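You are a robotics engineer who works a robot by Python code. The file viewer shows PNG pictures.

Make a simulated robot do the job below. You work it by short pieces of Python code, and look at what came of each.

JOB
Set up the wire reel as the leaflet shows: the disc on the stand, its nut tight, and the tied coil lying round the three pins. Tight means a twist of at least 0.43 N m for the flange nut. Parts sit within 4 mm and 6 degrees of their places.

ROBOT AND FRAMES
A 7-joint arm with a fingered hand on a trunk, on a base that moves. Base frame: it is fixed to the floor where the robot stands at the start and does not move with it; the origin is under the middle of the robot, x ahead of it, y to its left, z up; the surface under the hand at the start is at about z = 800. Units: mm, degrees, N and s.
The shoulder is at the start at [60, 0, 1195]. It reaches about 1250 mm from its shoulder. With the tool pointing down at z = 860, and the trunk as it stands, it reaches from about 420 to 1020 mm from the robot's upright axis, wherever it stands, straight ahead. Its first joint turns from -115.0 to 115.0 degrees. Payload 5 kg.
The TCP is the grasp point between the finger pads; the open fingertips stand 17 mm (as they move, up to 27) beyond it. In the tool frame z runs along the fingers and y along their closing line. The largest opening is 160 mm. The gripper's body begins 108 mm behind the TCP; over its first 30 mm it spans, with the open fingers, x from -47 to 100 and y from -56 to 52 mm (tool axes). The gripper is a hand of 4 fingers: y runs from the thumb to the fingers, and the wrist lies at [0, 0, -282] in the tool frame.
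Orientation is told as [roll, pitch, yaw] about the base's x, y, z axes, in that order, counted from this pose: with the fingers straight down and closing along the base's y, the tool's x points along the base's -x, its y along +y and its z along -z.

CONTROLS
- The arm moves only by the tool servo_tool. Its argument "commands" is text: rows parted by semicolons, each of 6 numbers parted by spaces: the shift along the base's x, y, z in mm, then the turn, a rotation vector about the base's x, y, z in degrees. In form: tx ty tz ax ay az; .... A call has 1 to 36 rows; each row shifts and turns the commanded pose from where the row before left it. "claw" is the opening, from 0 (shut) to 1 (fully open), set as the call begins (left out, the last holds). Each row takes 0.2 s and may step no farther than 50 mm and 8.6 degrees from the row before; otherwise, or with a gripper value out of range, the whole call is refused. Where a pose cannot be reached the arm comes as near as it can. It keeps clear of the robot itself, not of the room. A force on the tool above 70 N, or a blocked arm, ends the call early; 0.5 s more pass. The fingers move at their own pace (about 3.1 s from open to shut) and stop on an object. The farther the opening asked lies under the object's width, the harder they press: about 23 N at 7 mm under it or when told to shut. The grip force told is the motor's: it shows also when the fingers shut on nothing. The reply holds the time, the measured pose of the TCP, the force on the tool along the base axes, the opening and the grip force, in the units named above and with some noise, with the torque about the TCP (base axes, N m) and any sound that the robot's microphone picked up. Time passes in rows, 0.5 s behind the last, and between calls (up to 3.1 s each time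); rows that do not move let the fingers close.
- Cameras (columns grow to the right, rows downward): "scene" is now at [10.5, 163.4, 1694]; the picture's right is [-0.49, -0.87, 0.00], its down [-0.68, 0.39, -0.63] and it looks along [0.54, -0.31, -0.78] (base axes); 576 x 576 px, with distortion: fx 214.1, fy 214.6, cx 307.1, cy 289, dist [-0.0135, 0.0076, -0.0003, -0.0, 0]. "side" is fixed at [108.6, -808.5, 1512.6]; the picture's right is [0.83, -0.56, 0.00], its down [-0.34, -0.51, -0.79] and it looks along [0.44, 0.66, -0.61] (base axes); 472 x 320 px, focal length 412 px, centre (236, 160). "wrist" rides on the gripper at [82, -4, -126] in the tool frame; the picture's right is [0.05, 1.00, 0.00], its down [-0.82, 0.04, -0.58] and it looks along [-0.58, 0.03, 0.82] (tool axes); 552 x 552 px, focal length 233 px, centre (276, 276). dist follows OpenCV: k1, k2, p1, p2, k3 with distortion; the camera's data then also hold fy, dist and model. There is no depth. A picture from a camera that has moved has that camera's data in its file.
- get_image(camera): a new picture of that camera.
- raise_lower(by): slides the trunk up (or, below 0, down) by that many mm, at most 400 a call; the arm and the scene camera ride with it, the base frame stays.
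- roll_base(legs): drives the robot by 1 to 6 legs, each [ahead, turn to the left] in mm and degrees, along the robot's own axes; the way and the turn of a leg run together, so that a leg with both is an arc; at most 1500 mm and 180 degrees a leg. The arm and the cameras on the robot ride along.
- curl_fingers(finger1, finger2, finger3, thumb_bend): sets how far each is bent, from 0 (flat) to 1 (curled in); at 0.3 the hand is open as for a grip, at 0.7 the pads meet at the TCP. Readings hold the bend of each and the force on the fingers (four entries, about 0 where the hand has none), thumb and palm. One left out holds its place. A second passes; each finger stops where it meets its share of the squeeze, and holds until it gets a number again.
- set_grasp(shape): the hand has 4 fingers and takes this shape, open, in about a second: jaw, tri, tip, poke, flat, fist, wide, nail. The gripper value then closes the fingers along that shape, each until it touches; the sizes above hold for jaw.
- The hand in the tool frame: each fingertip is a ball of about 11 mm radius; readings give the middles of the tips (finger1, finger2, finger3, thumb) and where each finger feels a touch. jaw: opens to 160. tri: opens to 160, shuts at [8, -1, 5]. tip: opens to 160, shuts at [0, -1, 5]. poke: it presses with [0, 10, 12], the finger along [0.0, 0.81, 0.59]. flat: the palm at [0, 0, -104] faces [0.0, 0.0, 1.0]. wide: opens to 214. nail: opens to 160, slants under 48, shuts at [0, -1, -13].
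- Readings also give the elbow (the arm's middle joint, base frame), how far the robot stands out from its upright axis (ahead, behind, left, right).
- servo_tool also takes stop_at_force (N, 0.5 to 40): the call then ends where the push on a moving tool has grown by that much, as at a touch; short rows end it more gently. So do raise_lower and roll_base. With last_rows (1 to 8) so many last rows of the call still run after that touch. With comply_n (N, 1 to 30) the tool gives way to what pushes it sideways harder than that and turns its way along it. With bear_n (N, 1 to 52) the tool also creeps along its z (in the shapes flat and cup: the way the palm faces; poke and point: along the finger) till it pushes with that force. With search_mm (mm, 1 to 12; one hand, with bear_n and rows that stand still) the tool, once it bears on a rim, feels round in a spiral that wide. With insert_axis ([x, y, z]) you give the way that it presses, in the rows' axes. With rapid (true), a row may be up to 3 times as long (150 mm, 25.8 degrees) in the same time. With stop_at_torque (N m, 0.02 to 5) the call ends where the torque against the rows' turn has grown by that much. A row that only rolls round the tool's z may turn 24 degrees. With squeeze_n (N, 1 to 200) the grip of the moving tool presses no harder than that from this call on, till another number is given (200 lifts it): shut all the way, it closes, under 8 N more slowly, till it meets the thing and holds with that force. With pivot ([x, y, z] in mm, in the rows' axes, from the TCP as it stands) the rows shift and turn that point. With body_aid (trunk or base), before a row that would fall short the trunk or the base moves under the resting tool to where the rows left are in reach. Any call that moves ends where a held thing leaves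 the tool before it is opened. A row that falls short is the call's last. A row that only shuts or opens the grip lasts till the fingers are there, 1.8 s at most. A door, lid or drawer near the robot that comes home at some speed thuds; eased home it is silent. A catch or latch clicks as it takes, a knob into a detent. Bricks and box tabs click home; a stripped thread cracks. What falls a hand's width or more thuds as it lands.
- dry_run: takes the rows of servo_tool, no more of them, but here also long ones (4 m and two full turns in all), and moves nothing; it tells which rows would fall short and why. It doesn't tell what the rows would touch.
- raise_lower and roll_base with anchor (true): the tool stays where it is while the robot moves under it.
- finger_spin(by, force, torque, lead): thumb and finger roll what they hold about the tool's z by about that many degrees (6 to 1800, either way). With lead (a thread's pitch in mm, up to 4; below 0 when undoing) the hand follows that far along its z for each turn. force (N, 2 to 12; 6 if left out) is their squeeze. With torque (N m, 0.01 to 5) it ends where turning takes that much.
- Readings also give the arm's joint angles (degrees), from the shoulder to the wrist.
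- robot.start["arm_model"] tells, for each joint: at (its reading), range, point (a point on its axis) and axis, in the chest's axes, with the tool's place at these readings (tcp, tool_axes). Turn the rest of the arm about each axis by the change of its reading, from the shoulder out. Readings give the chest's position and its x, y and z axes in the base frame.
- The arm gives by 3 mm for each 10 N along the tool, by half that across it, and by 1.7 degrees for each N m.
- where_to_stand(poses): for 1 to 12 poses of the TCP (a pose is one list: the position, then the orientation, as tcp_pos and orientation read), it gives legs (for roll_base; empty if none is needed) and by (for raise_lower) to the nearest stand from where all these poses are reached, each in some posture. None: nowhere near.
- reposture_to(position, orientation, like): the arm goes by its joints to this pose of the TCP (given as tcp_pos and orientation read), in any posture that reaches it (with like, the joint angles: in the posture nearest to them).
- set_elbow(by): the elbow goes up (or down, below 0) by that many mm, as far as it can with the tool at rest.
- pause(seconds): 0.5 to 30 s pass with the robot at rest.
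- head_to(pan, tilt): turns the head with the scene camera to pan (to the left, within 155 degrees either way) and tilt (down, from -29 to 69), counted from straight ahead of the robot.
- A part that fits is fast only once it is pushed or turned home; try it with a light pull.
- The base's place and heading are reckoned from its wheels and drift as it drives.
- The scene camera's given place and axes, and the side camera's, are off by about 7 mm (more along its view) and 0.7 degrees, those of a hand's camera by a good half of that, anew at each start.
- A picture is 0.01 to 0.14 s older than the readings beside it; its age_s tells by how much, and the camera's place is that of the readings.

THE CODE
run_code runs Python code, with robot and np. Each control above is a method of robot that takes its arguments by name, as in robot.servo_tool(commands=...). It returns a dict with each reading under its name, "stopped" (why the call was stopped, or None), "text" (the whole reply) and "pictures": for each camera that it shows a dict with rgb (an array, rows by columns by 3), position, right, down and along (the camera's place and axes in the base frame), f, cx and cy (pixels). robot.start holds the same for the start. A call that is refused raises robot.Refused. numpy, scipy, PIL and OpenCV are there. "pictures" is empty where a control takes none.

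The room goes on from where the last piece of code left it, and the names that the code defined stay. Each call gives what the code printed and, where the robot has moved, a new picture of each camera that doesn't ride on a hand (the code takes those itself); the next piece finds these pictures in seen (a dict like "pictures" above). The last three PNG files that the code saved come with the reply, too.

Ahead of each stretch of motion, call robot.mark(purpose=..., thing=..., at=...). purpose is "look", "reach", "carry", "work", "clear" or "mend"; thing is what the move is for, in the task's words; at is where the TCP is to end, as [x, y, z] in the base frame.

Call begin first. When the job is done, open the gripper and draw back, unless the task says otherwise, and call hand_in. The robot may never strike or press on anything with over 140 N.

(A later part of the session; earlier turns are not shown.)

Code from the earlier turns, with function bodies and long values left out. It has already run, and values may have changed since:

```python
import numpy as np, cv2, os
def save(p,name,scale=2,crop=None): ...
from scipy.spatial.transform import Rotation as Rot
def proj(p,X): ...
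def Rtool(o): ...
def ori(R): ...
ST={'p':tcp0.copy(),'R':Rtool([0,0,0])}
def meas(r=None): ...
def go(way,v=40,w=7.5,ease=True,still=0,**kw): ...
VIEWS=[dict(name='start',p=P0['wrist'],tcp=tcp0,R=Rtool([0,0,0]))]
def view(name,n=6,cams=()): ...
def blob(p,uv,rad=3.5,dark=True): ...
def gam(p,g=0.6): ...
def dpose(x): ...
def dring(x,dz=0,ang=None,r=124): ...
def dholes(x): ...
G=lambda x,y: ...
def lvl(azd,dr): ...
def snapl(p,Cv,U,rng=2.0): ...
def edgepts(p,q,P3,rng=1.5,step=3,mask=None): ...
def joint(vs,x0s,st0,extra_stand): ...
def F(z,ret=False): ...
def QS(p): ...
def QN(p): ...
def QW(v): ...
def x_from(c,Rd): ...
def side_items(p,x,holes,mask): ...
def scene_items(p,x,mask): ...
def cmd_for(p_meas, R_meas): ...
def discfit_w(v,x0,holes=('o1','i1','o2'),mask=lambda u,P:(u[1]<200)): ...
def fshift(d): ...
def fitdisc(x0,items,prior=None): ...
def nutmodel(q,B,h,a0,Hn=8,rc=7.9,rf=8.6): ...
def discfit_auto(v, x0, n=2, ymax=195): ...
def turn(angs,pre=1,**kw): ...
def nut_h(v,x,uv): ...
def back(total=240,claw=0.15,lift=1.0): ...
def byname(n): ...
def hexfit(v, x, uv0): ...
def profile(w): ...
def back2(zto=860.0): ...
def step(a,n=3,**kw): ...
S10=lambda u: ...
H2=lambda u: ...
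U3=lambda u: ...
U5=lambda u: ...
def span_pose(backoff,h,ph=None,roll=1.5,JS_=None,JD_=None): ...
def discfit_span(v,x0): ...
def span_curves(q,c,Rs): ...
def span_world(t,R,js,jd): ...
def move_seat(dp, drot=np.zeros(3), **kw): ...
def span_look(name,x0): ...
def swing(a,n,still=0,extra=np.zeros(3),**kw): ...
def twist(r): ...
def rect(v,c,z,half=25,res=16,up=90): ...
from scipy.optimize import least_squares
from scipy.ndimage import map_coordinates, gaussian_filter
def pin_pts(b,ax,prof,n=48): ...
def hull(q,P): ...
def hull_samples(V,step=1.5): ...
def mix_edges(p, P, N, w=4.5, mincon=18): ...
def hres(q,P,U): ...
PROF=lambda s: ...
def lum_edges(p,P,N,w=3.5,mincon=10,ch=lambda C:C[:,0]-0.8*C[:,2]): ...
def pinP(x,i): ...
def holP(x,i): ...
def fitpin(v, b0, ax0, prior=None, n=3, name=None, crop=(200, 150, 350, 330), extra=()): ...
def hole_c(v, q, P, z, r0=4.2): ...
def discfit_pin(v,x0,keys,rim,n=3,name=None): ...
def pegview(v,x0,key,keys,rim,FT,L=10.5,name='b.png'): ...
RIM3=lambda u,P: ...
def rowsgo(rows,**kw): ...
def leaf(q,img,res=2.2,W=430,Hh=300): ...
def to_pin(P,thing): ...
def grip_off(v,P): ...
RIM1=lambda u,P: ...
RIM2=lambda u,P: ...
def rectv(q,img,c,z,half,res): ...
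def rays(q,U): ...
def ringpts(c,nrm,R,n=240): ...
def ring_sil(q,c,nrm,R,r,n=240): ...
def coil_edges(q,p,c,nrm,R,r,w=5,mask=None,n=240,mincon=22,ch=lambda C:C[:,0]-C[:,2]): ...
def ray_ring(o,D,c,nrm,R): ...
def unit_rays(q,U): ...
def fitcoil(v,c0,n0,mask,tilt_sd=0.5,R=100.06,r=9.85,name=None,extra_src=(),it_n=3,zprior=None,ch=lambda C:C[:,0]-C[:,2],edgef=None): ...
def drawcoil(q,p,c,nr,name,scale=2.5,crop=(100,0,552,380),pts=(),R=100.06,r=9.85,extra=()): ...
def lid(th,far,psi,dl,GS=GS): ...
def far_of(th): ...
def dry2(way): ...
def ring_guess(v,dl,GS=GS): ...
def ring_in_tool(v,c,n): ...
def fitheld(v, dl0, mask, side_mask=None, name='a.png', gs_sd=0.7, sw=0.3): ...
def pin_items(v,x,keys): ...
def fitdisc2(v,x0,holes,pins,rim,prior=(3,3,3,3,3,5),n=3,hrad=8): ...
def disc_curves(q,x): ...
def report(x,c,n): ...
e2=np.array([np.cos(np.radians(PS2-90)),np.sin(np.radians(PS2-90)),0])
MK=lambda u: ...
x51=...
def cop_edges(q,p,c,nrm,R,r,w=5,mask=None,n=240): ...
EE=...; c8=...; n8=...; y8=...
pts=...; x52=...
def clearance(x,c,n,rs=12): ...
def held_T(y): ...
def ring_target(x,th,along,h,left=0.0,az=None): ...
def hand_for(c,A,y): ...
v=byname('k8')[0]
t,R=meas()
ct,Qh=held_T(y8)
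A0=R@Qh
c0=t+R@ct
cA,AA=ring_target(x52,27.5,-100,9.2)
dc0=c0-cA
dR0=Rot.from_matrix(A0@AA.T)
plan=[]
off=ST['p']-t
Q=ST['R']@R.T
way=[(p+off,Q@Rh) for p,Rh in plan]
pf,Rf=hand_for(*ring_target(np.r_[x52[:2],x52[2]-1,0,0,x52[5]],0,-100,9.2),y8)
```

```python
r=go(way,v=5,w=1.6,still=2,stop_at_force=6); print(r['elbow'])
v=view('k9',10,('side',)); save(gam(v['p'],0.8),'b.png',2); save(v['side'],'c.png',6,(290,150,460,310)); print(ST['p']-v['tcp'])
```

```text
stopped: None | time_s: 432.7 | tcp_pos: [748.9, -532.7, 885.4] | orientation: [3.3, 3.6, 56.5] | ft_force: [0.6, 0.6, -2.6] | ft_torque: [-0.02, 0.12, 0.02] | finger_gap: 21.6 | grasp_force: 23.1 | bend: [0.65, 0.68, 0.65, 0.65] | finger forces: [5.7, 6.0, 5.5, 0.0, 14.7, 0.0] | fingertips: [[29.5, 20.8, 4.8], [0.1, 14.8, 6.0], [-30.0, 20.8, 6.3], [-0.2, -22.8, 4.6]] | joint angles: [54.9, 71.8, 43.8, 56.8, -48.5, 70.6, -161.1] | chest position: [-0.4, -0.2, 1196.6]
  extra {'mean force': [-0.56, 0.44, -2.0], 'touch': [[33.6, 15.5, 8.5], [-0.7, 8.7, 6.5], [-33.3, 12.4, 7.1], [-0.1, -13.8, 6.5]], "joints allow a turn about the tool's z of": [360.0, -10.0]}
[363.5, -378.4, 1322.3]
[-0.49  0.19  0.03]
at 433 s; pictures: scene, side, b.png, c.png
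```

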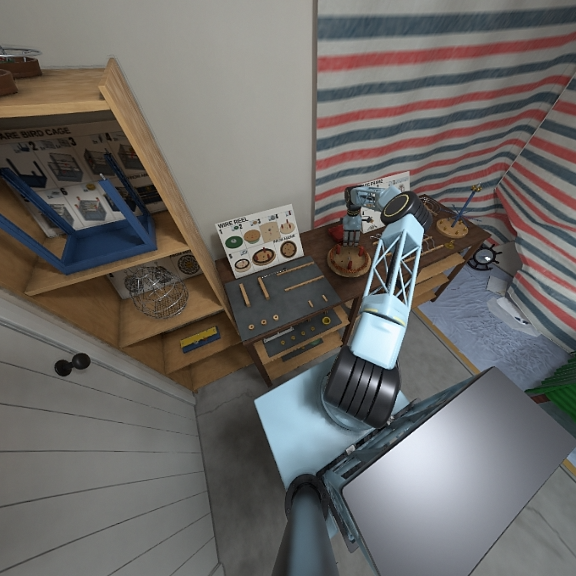

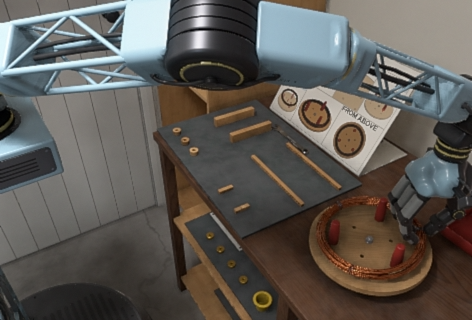

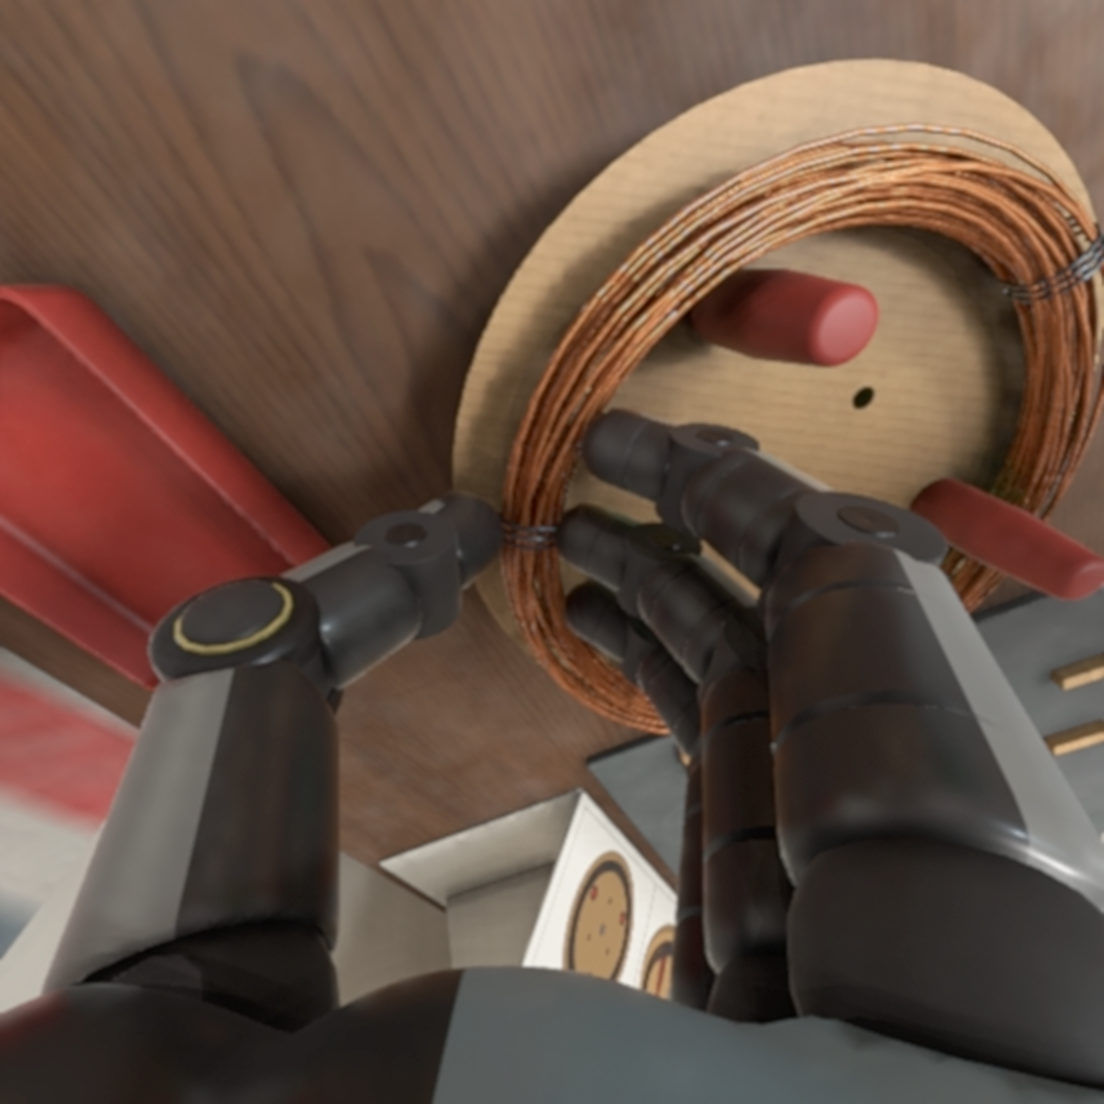

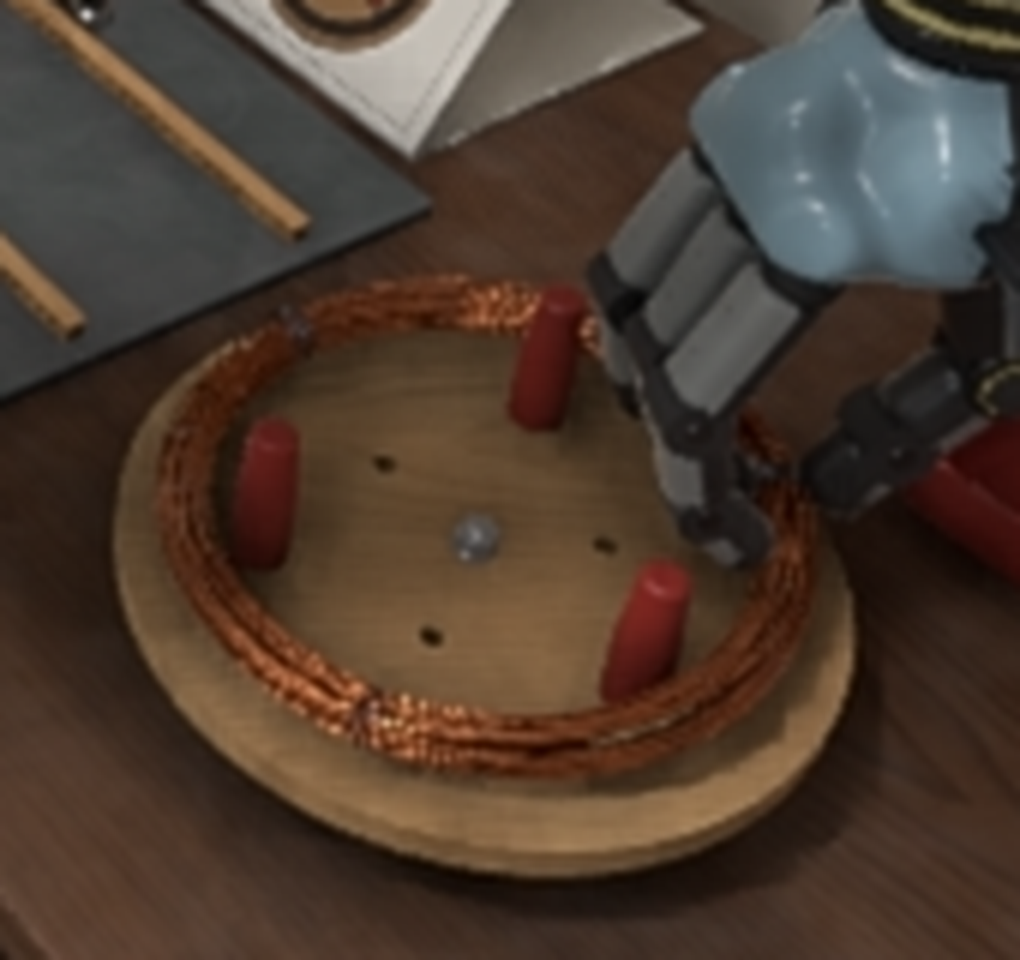

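```python
v=VIEWS[-1]; GS=np.array([0,-2.8,8.8])
MK9=lambda u:(u[1]<195 and not(340<u[0]<400 and u[1]>125)) or (u[0]>495 and u[1]<238) or (u[0]<270 and u[1]<245) or (250<u[0]<305 and 335<u[1]<370)
c9,n9,y9,EE=fitheld(v,11,MK9,side_mask=None,gs_sd=1.5)
c9,n9,y9,EE=fitheld(v,11,MK9,side_mask=lambda u:u[0]<372 or u[1]>248,gs_sd=1.5,sw=0.25)
x53,pts=fitdisc2(v,x52+[0,0,0,0,0,1],('i1',),('o1','o2'),lambda u,P:(u[1]<235 and u[0]<535),prior=(3,3,2,0.7,0.7,5))
drawcoil(QW(v),v['p'],c9,n9,'a.png',4,(215,20,552,380),pts=list(EE[0][1][::3])+pts,extra=disc_curves(QW(v),x53))
drawcoil(QS(v['side']),v['side'],c9,n9,'b.png',7,(295,180,445,305),pts=EE[1][1][::5],extra=disc_curves(QS(v['side']),x53))
report(x53,c9,n9); print(clearance(x53,c9,n9))
# the same from the side camera alone
def side_fit(sd,x0,c0,n0,holes,rim,cmask,tilt_sd=1.0,hz=None):
    q=QS(sd); x=np.array(x0,float)
    for it in range(2):
        H=dholes(x); it_=[(q,k,blob(sd,proj(q,H[k]),3.0),0.3) for k in holes]+[(q,'top',u,0.5) for u in edgepts(sd,q,dring(x),2,2,rim)]
        x=fitdisc(x,it_,prior=np.array([5,5,0.3,tilt_sd,tilt_sd,5]))
    return x
xs=side_fit(v['side'],np.r_[670.4,-477.7,844,x53[3:]],c9,n9,('i1','i2','i3'),lambda u,P:(u[0]<325 and 215<u[1]<245) or (u[0]>420 and 238<u[1]<255),None)
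print(xs)
```

```text
held [-0.   -2.84  8.85 10.36 -4.59  2.52] centre [ 670.66 -475.62  863.83] theta 7.28 rms 0.9 sd [0.05 0.78 1.06 0.46 1.08 0.49] [148]
held [-0.   -2.49  8.88 10.35 -4.89  2.45] centre [ 670.35 -475.44  863.86] theta 7.3 rms 0.6 sd [0.05 0.59 1.04 0.45 0.64 0.34] [145, 280]
disc [ 671.49 -479.35  846.07   -0.98   -2.63   26.72] rms 0.41 sd [0.13 0.08 0.26 0.09 0.11 0.07]
far section: along -102.2 left -1.5 height 10.0 | centre along -3.1 left 2.6 height 17.9 | tilt to disc 4.5
{'o1': np.float64(-0.4), 'o2': np.float64(5.2), 'o3': np.float64(4.2)}
disc [ 669.98 -475.96  844.11   -1.36   -3.04   26.51] rms 0.66 sd [0.54 0.43 0.32 0.62 0.65 0.61]
disc [ 669.89 -475.93  844.21   -1.44   -3.2    26.45] rms 0.6 sd [0.55 0.44 0.32 0.6  0.65 0.66]
[ 669.89 -475.93  844.21   -1.44   -3.2    26.45]
at 433 s; pictures: a.png, b.png
```

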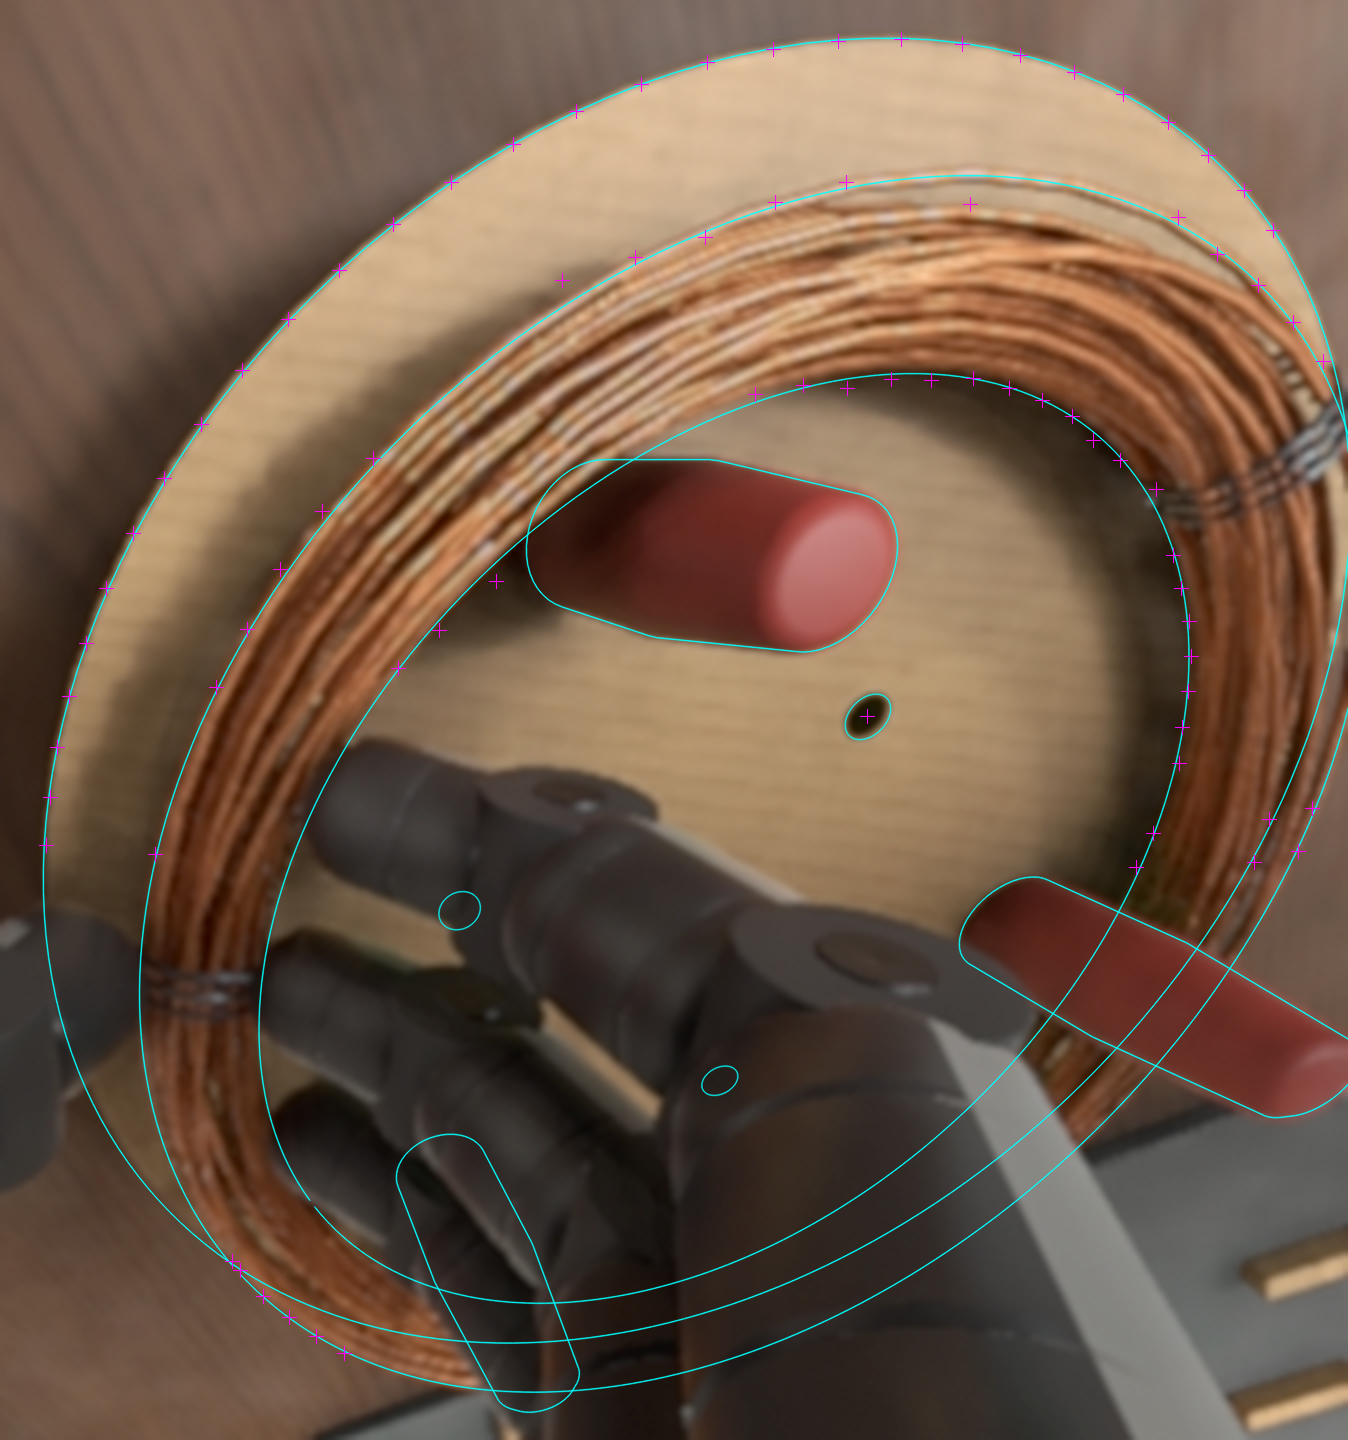

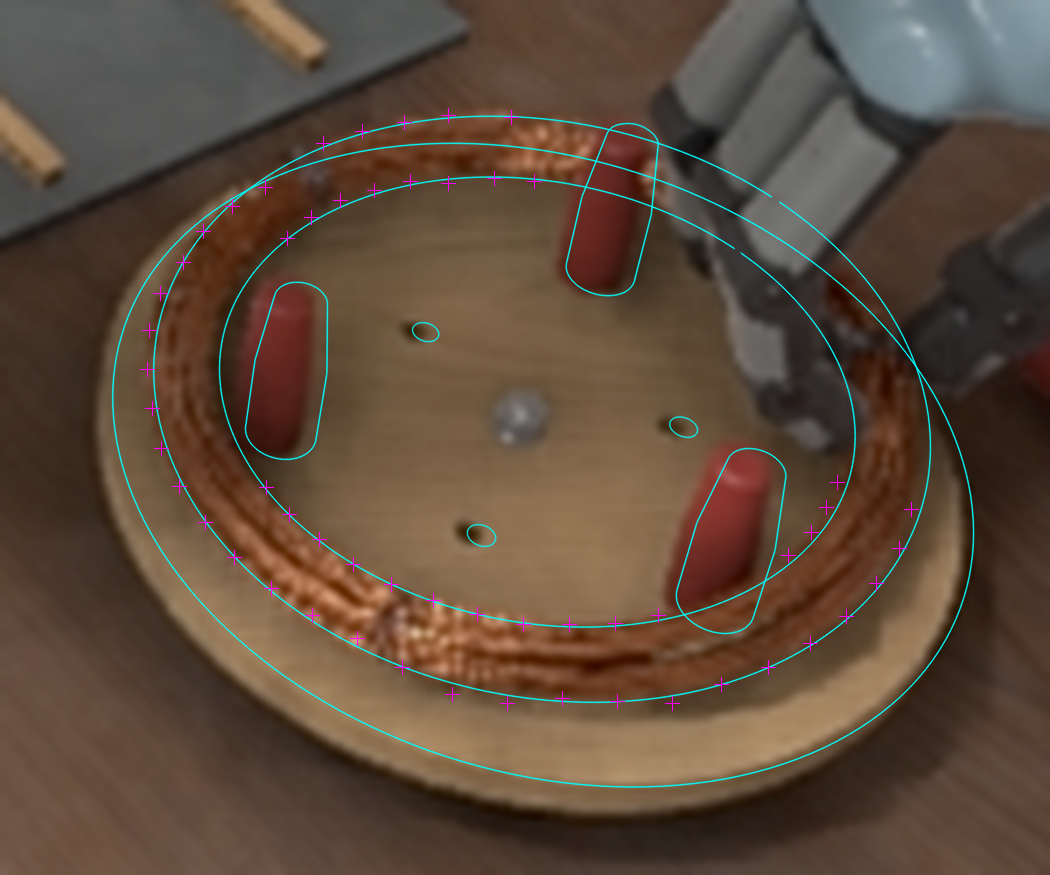

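```python
def side_ring(sd,xs,c0,n0,mask,zsd=0.5):
    q=QS(sd); c=c0.copy()
    for it in range(3):
        E=cop_edges(q,sd,c,n0,100.06,9.85,w=5,mask=mask); D=unit_rays(q,E)
        o=least_squares(lambda d:np.r_[(ray_ring(q['position'],D,c+d[:3]-1,n0,100.06)-9.85-(d[3]-1))/6,(c[2]+d[2]-1-c0[2])/zsd],np.ones(4),loss='soft_l1',f_scale=0.3,diff_step=2e-2); c=c+o.x[:3]-1
    return c
cs=side_ring(v['side'],xs,c9+xs[:3]-x53[:3],n9,lambda u:u[0]<372 or u[1]>248); report(xs,cs,n9)
t,R=meas(); off=ST['p']-t; Q=ST['R']@R.T
xl=np.r_[x53[:2]+0.4*e2[:2],x53[2]-1,0,0,x53[5]]; xm=0.5*(xl+x53)
plan=[hand_for(*ring_target(x53,2.5,-100.8,10.0,0.3),y9),hand_for(*ring_target(x53,0.3,-100.3,10.0,-0.3),y9),hand_for(*ring_target(xm,0,-100.3,10.0,-0.3),y9)]
for p,Rh in plan: print(np.round(p,1),np.round(ori(Rh),1))
way=[(p+off,Q@Rh) for p,Rh in plan]; ok=dry2(way)
```

```text
far section: along -99.7 left -3.6 height 11.1 | centre along -0.7 left 3.1 height 17.8 | tilt to disc 3.8
[ 750.5 -534.4  878.5] [ 5.3  3.9 57.7]
[ 751.4 -535.6  870.9] [ 7.5  3.8 57.9]
[ 752.2 -535.9  867.1] [ 9.2  4.1 58. ]
every row is in reach
fingertips at the last pose, as now bent (base frame): [[717.0, -549.0, 868.0], [738.0, -527.0, 864.0], [748.0, -498.0, 862.0], [770.0, -547.0, 859.0]]
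at 433 s; pictures: scene, side
```

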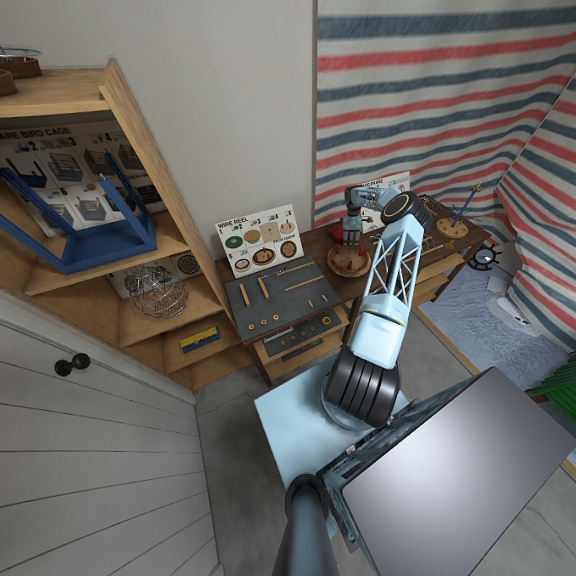

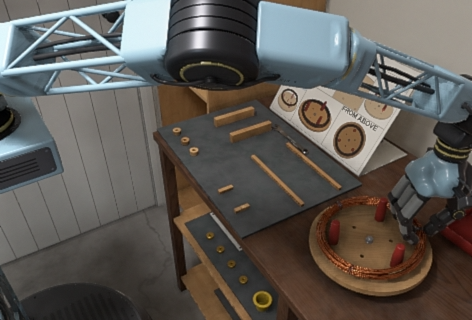

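```python
r=go(way,v=3.5,w=1.3,still=2,stop_at_force=7)
v=view('k10',10,('side',)); save(gam(v['p'],0.8),'c.png',2); print(ST['p']-v['tcp'])
GS=np.array([0,-2.8,9.0])
c10,n10,y10,EE=fitheld(v,10.5,MK9,side_mask=None,gs_sd=1.5)
x54,pts=fitdisc2(v,np.r_[x53[:3],-0.5,-1.3,x53[5]],('i1',),('o1','o2'),lambda u,P:(u[1]<235 and u[0]<535),prior=(3,3,2,1.5,1.5,5),hrad=10)
drawcoil(QW(v),v['p'],c10,n10,'a.png',4,(215,20,552,380),pts=list(EE[0][1][::3])+pts,extra=disc_curves(QW(v),x54))
report(x54,c10,n10); print(clearance(x54,c10,n10))
RS=lambda u,P:(u[0]<325 and 215<u[1]<245) or (u[0]>420 and 238<u[1]<255)
xs=side_fit(v['side'],np.r_[670.2,-476.5,843.6,x54[3:]],c10,n10,('i1','i2','i3'),RS,None,tilt_sd=0.3)
cs=side_ring(v['side'],xs,c10+xs[:3]-x54[:3],n10,lambda u:u[0]<372 or u[1]>250); report(xs,cs,n10)
drawcoil(QS(v['side']),v['side'],cs,n10,'b.png',7,(295,180,445,305),extra=disc_curves(QS(v['side']),xs))
```

```text
stopped: None | time_s: 434.9 | tcp_pos: [751.0, -534.9, 868.7] | orientation: [9.2, 4.1, 58.0] | ft_force: [0.9, 0.0, -0.5] | ft_torque: [-0.04, 0.08, 0.01] | finger_gap: 21.3 | grasp_force: 23.0 | bend: [0.65, 0.68, 0.65, 0.65] | finger forces: [5.9, 5.7, 5.0, 0.0, 16.2, 0.0] | fingertips: [[29.2, 21.3, 4.6], [0.1, 14.8, 6.0], [-29.7, 20.2, 5.8], [-0.2, -22.8, 4.6]] | joint angles: [51.1, 76.9, 43.0, 45.8, -47.2, 79.1, -166.7] | chest position: [-0.4, -0.3, 1196.6]
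  extra {'mean force': [0.12, 0.03, -1.83], 'touch': [[32.4, 15.0, 8.2], [0.1, 7.3, 7.8], [-33.1, 13.4, 7.4], [-0.3, -13.8, 6.7]], "joints allow a turn about the tool's z of": [360.0, -10.0]}
[ 0.69 -0.85 -1.61]
held [-0.   -4.56 10.11  9.9  -3.35  3.32] centre [ 671.94 -478.61  856.31] theta 1.64 rms 1.07 sd [0.05 0.92 1.51 0.6  1.24 0.57] [142]
disc [ 672.12 -478.37  846.83    0.05   -1.16   28.47] rms 0.39 sd [0.15 0.09 0.28 0.11 0.11 0.07]
far section: along 0.5 left 99.7 height 5.9 | centre along -0.0 left -0.3 height 9.5 | tilt to disc 2.0
{'o1': np.float64(3.4), 'o2': np.float64(3.1), 'o3': np.float64(3.1)}
disc [ 670.27 -475.97  843.66   -0.03   -1.21   28.61] rms 1.24 sd [0.51 0.4  0.31 0.29 0.29 0.56]
disc [ 670.25 -475.98  843.72   -0.08   -1.24   28.59] rms 1.23 sd [0.51 0.39 0.3  0.28 0.28 0.56]
far section: along 7.3 left 99.5 height 6.2 | centre along -0.2 left -0.2 height 9.6 | tilt to disc 2.0
at 435 s; pictures: scene, side, c.png, a.png, b.png
```

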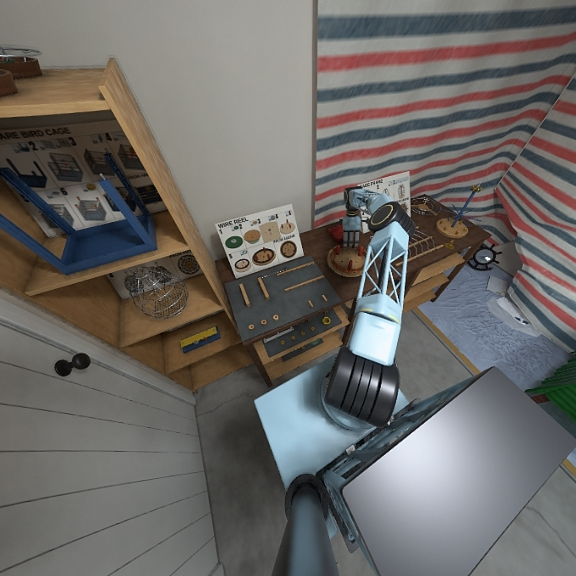

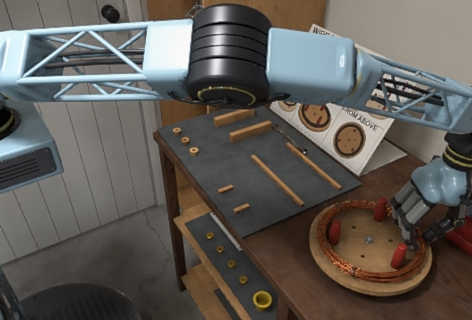

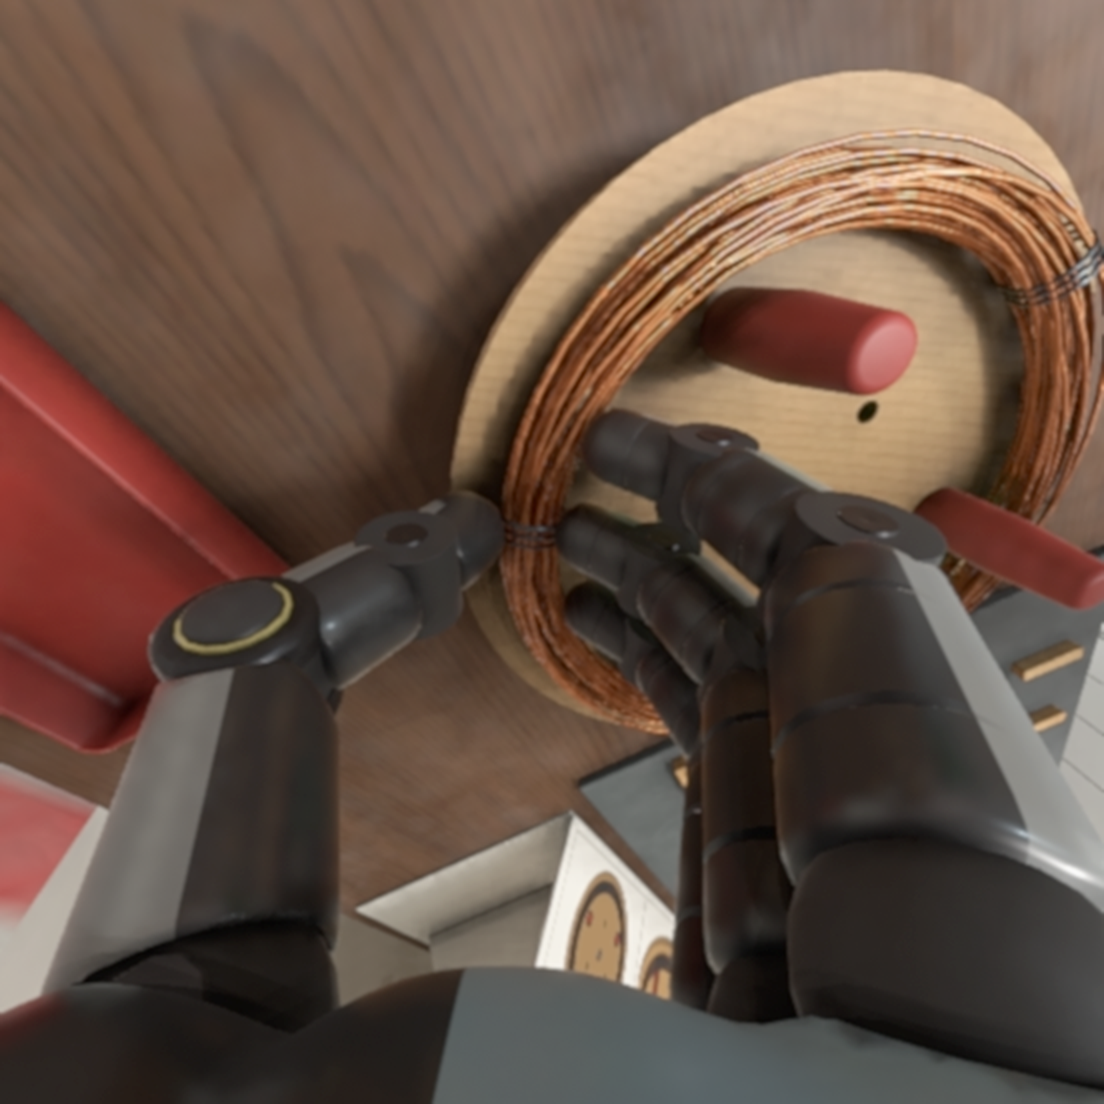

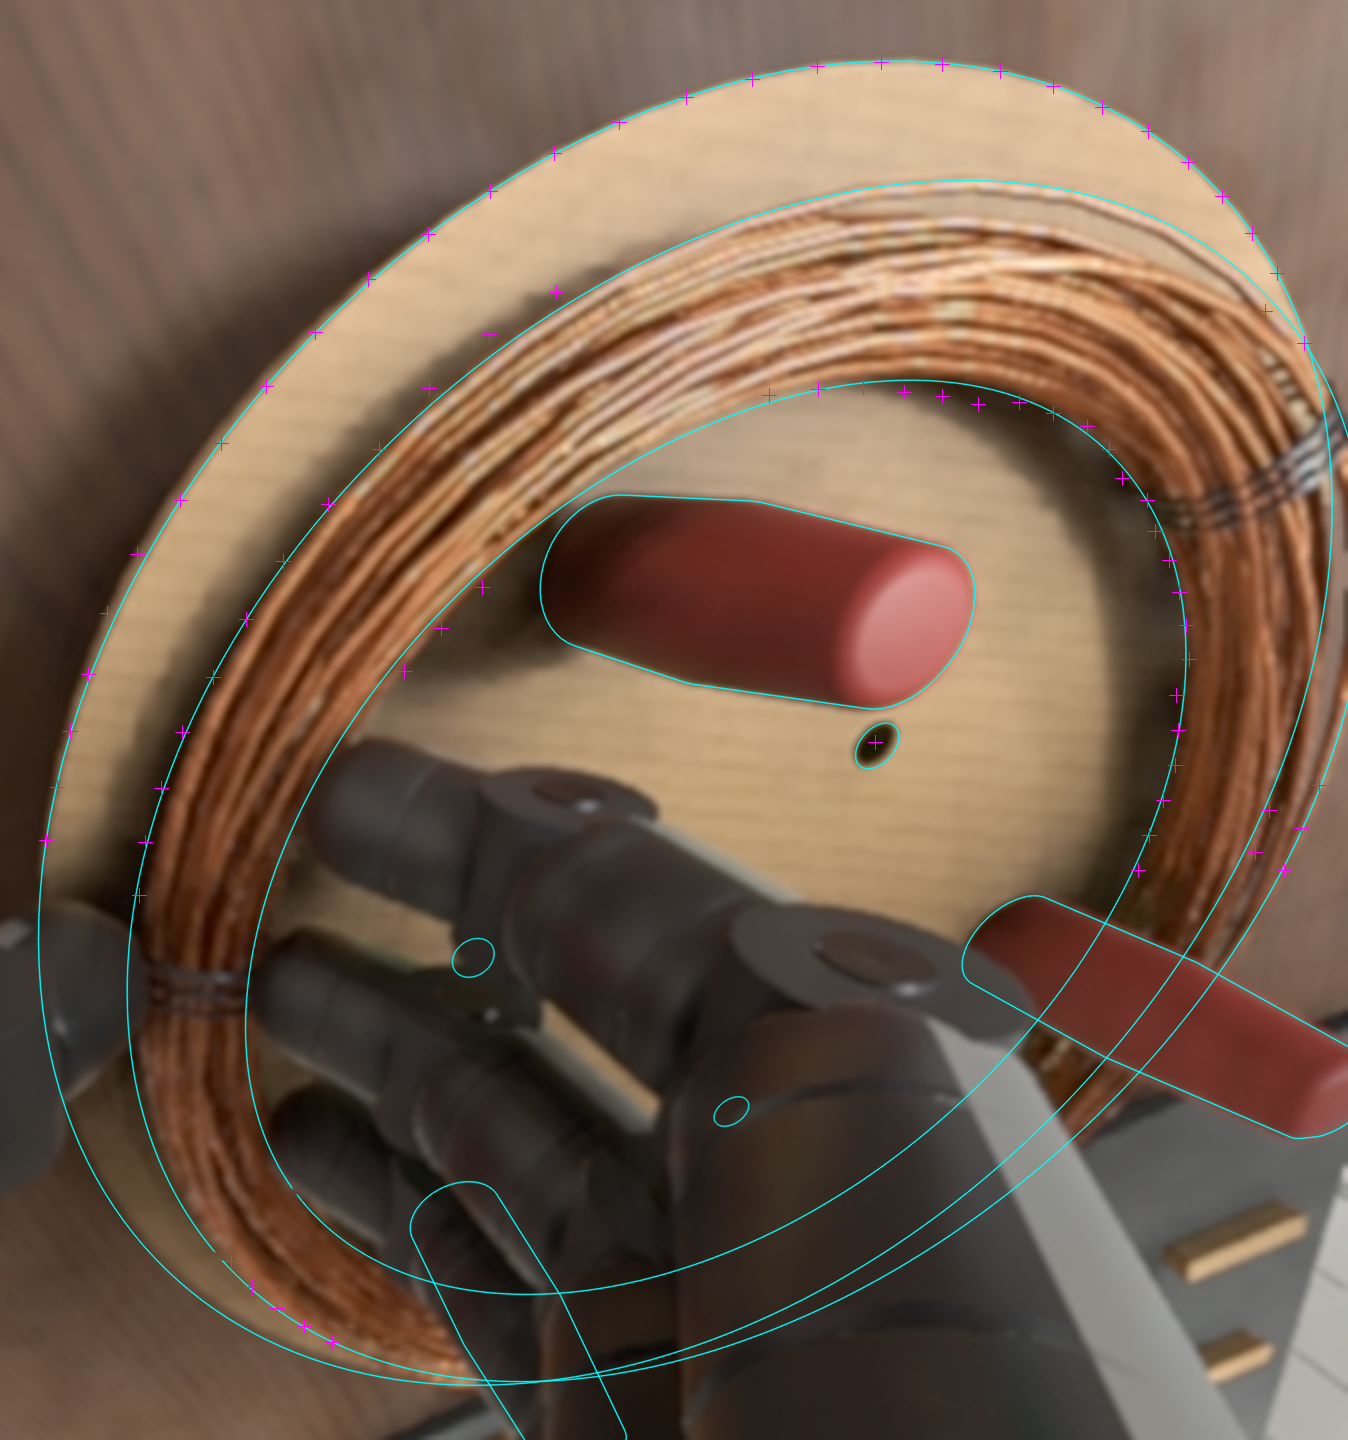

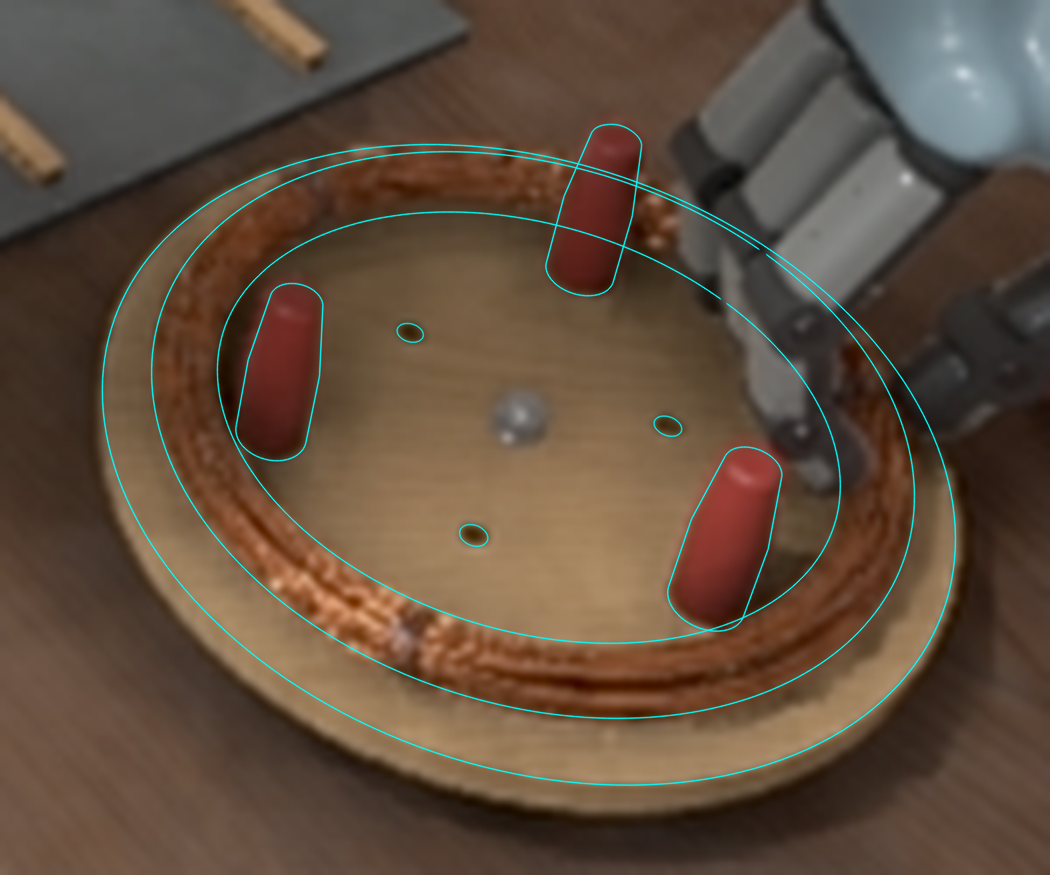

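```python
robot.mark(purpose='clear',thing='coil',at=[750,-534,940])
r=rowsgo([[0,0,-0.6],[0,0,-0.4]]+[[0,0,0]]*3,claw=0.25)
v=view('k11',10,('side',)); save(gam(v['p'],0.8),'a.png',2); save(v['side'],'b.png',6,(290,150,460,310))
```

```text
stopped: None | time_s: 437.1 | tcp_pos: [750.9, -536.6, 865.6] | orientation: [9.1, 4.1, 58.0] | ft_force: [0.5, 0.4, 0.4] | ft_torque: [0.0, 0.04, -0.01] | finger_gap: 41.1 | grasp_force: 0.0 | bend: [0.6, 0.6, 0.6, 0.6] | finger forces: [0.0, 0.0, 0.0, 0.1, 0.1, 0.0] | fingertips: [[30.5, 31.0, 6.2], [-0.3, 29.2, 6.0], [-29.8, 29.5, 6.4], [-0.3, -33.2, 4.5]] | joint angles: [51.0, 77.1, 43.0, 45.6, -47.2, 79.1, -166.9] | chest position: [-0.5, -0.2, 1196.6]
  extra {'mean force': [0.09, -0.23, -0.15], "joints allow a turn about the tool's z of": [360.0, -10.0]}
at 437 s; pictures: scene, side, a.png, b.png
```

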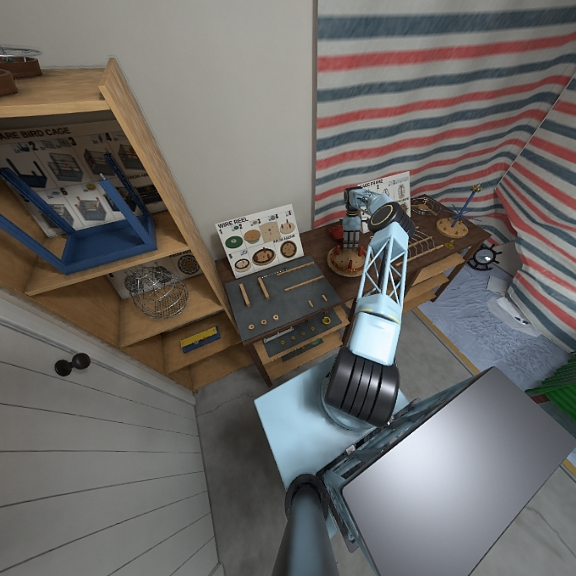

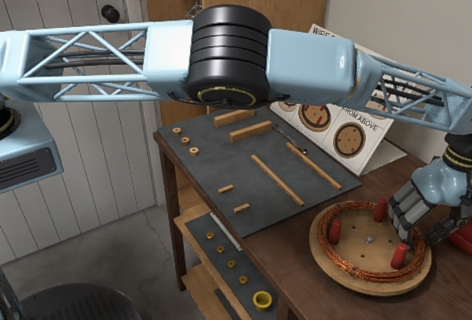

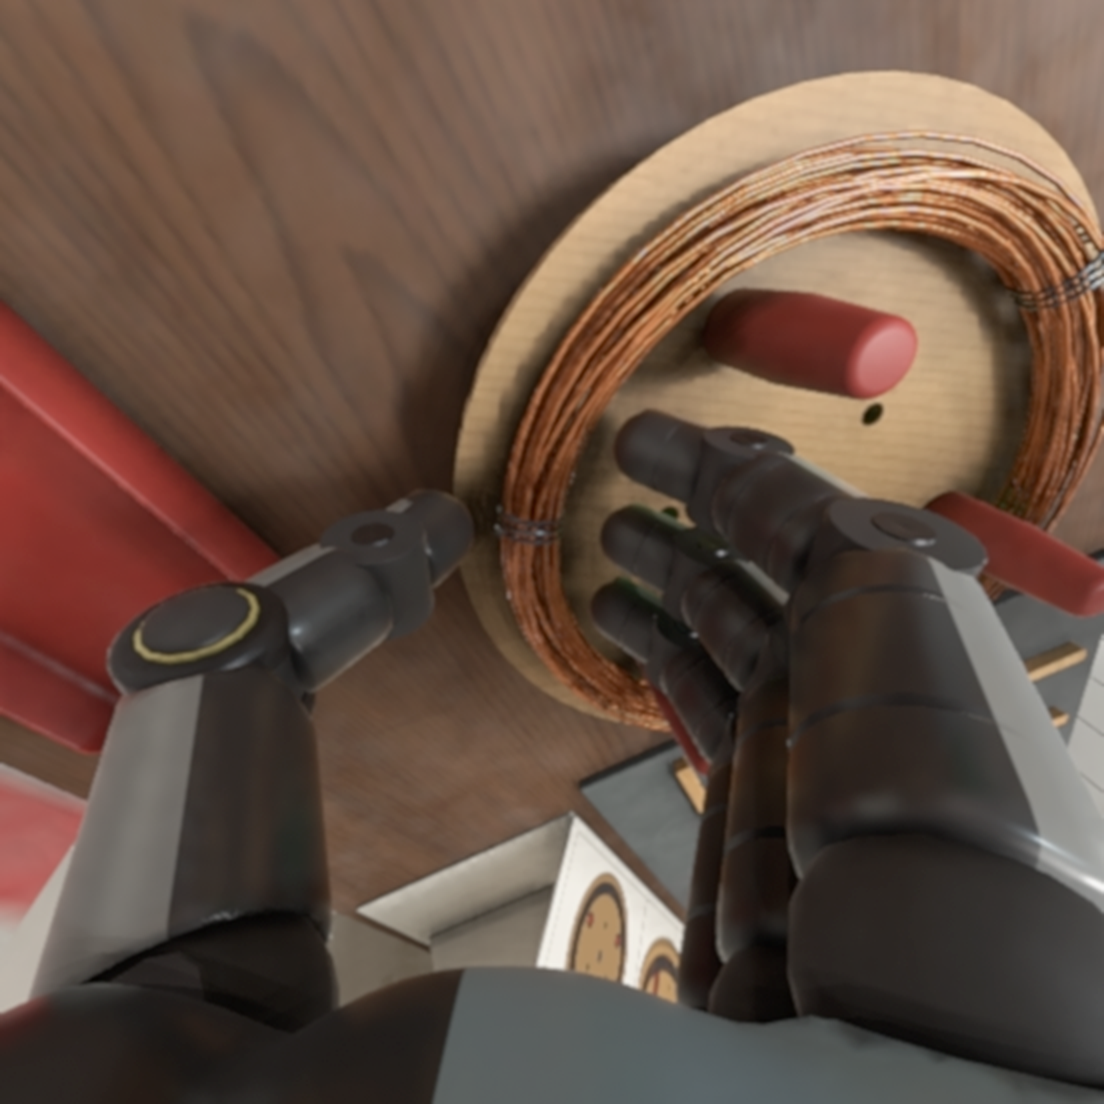

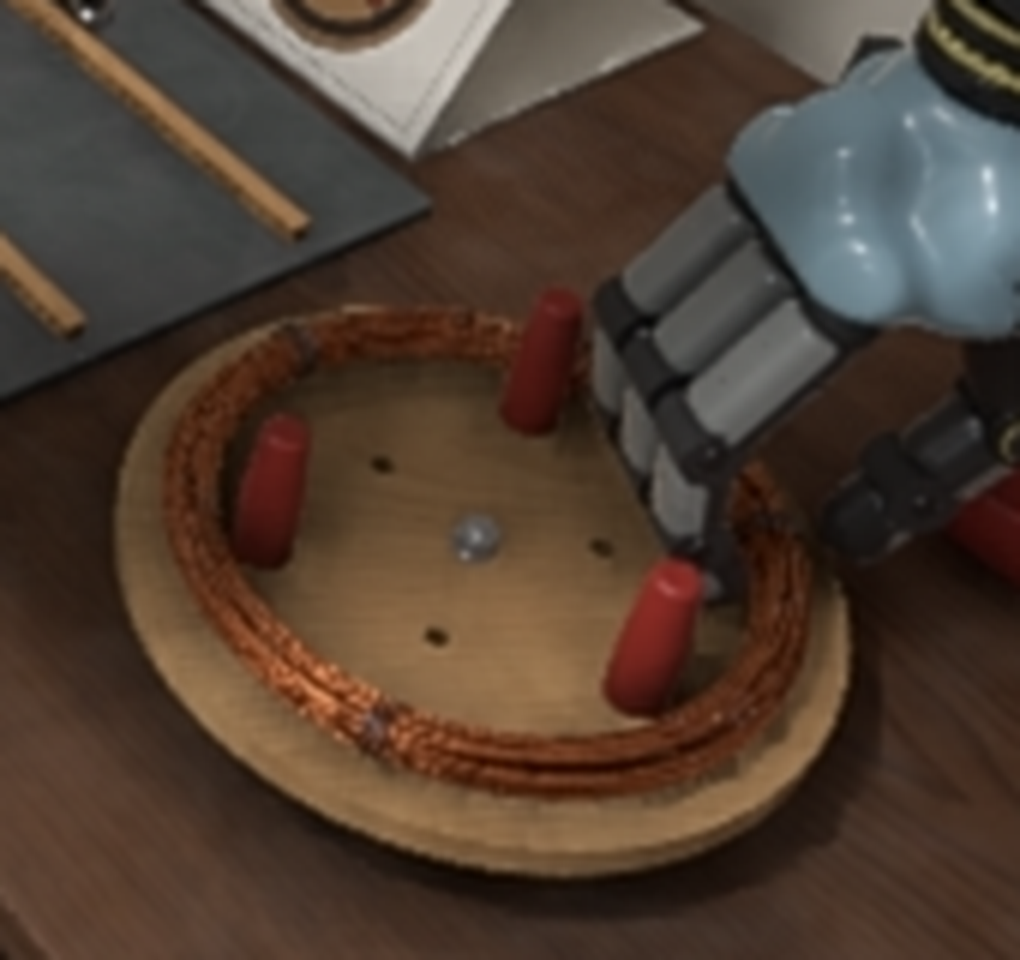

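```python
p0=ST['p'].copy()
way=[(p0+[0,0,30],None),(p0+[-1,1,70],None),(np.array([715,-495,1000.]),Rtool([4,2,53])),(np.array([672,-462,1040.]),Rtool([0,0,48]))]
if dry2([(w[0],w[1] if w[1] is not None else ST['R']) for w in way]):
    robot.mark(purpose='clear',thing='coil',at=[672,-462,1040])
    r=go(way,v=18,claw=1.0)
    v=view('end',14,('side','scene')); save(gam(v['p'],0.85),'a.png',2); save(v['side'],'b.png',2.5)
```

```text
every row is in reach
fingertips at the last pose, as now bent (base frame): [[628.0, -462.0, 1034.0], [649.0, -441.0, 1034.0], [669.0, -419.0, 1034.0], [696.0, -483.0, 1036.0]]
stopped: None | time_s: 440.4 | tcp_pos: [671.0, -460.8, 1037.1] | orientation: [0.3, 0.0, 48.1] | ft_force: [-0.3, 0.1, 0.0] | ft_torque: [-0.04, 0.02, 0.02] | finger_gap: 159.8 | grasp_force: 0.1 | bend: [0.3, 0.3, 0.3, 0.3] | finger forces: [0.1, 0.0, 0.1, 0.0, 0.0, 0.1] | fingertips: [[30.0, 90.1, 7.1], [-0.1, 91.2, 6.2], [-29.3, 90.3, 5.6], [-0.1, -92.2, 4.0]] | joint angles: [66.8, 51.8, 50.3, 83.0, -41.7, 65.4, -147.5] | chest position: [-0.2, -0.1, 1196.4]
  extra {"joints allow a turn about the tool's z of": [360.0, -30.0]}
at 440 s; pictures: scene, side, a.png, b.png
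```

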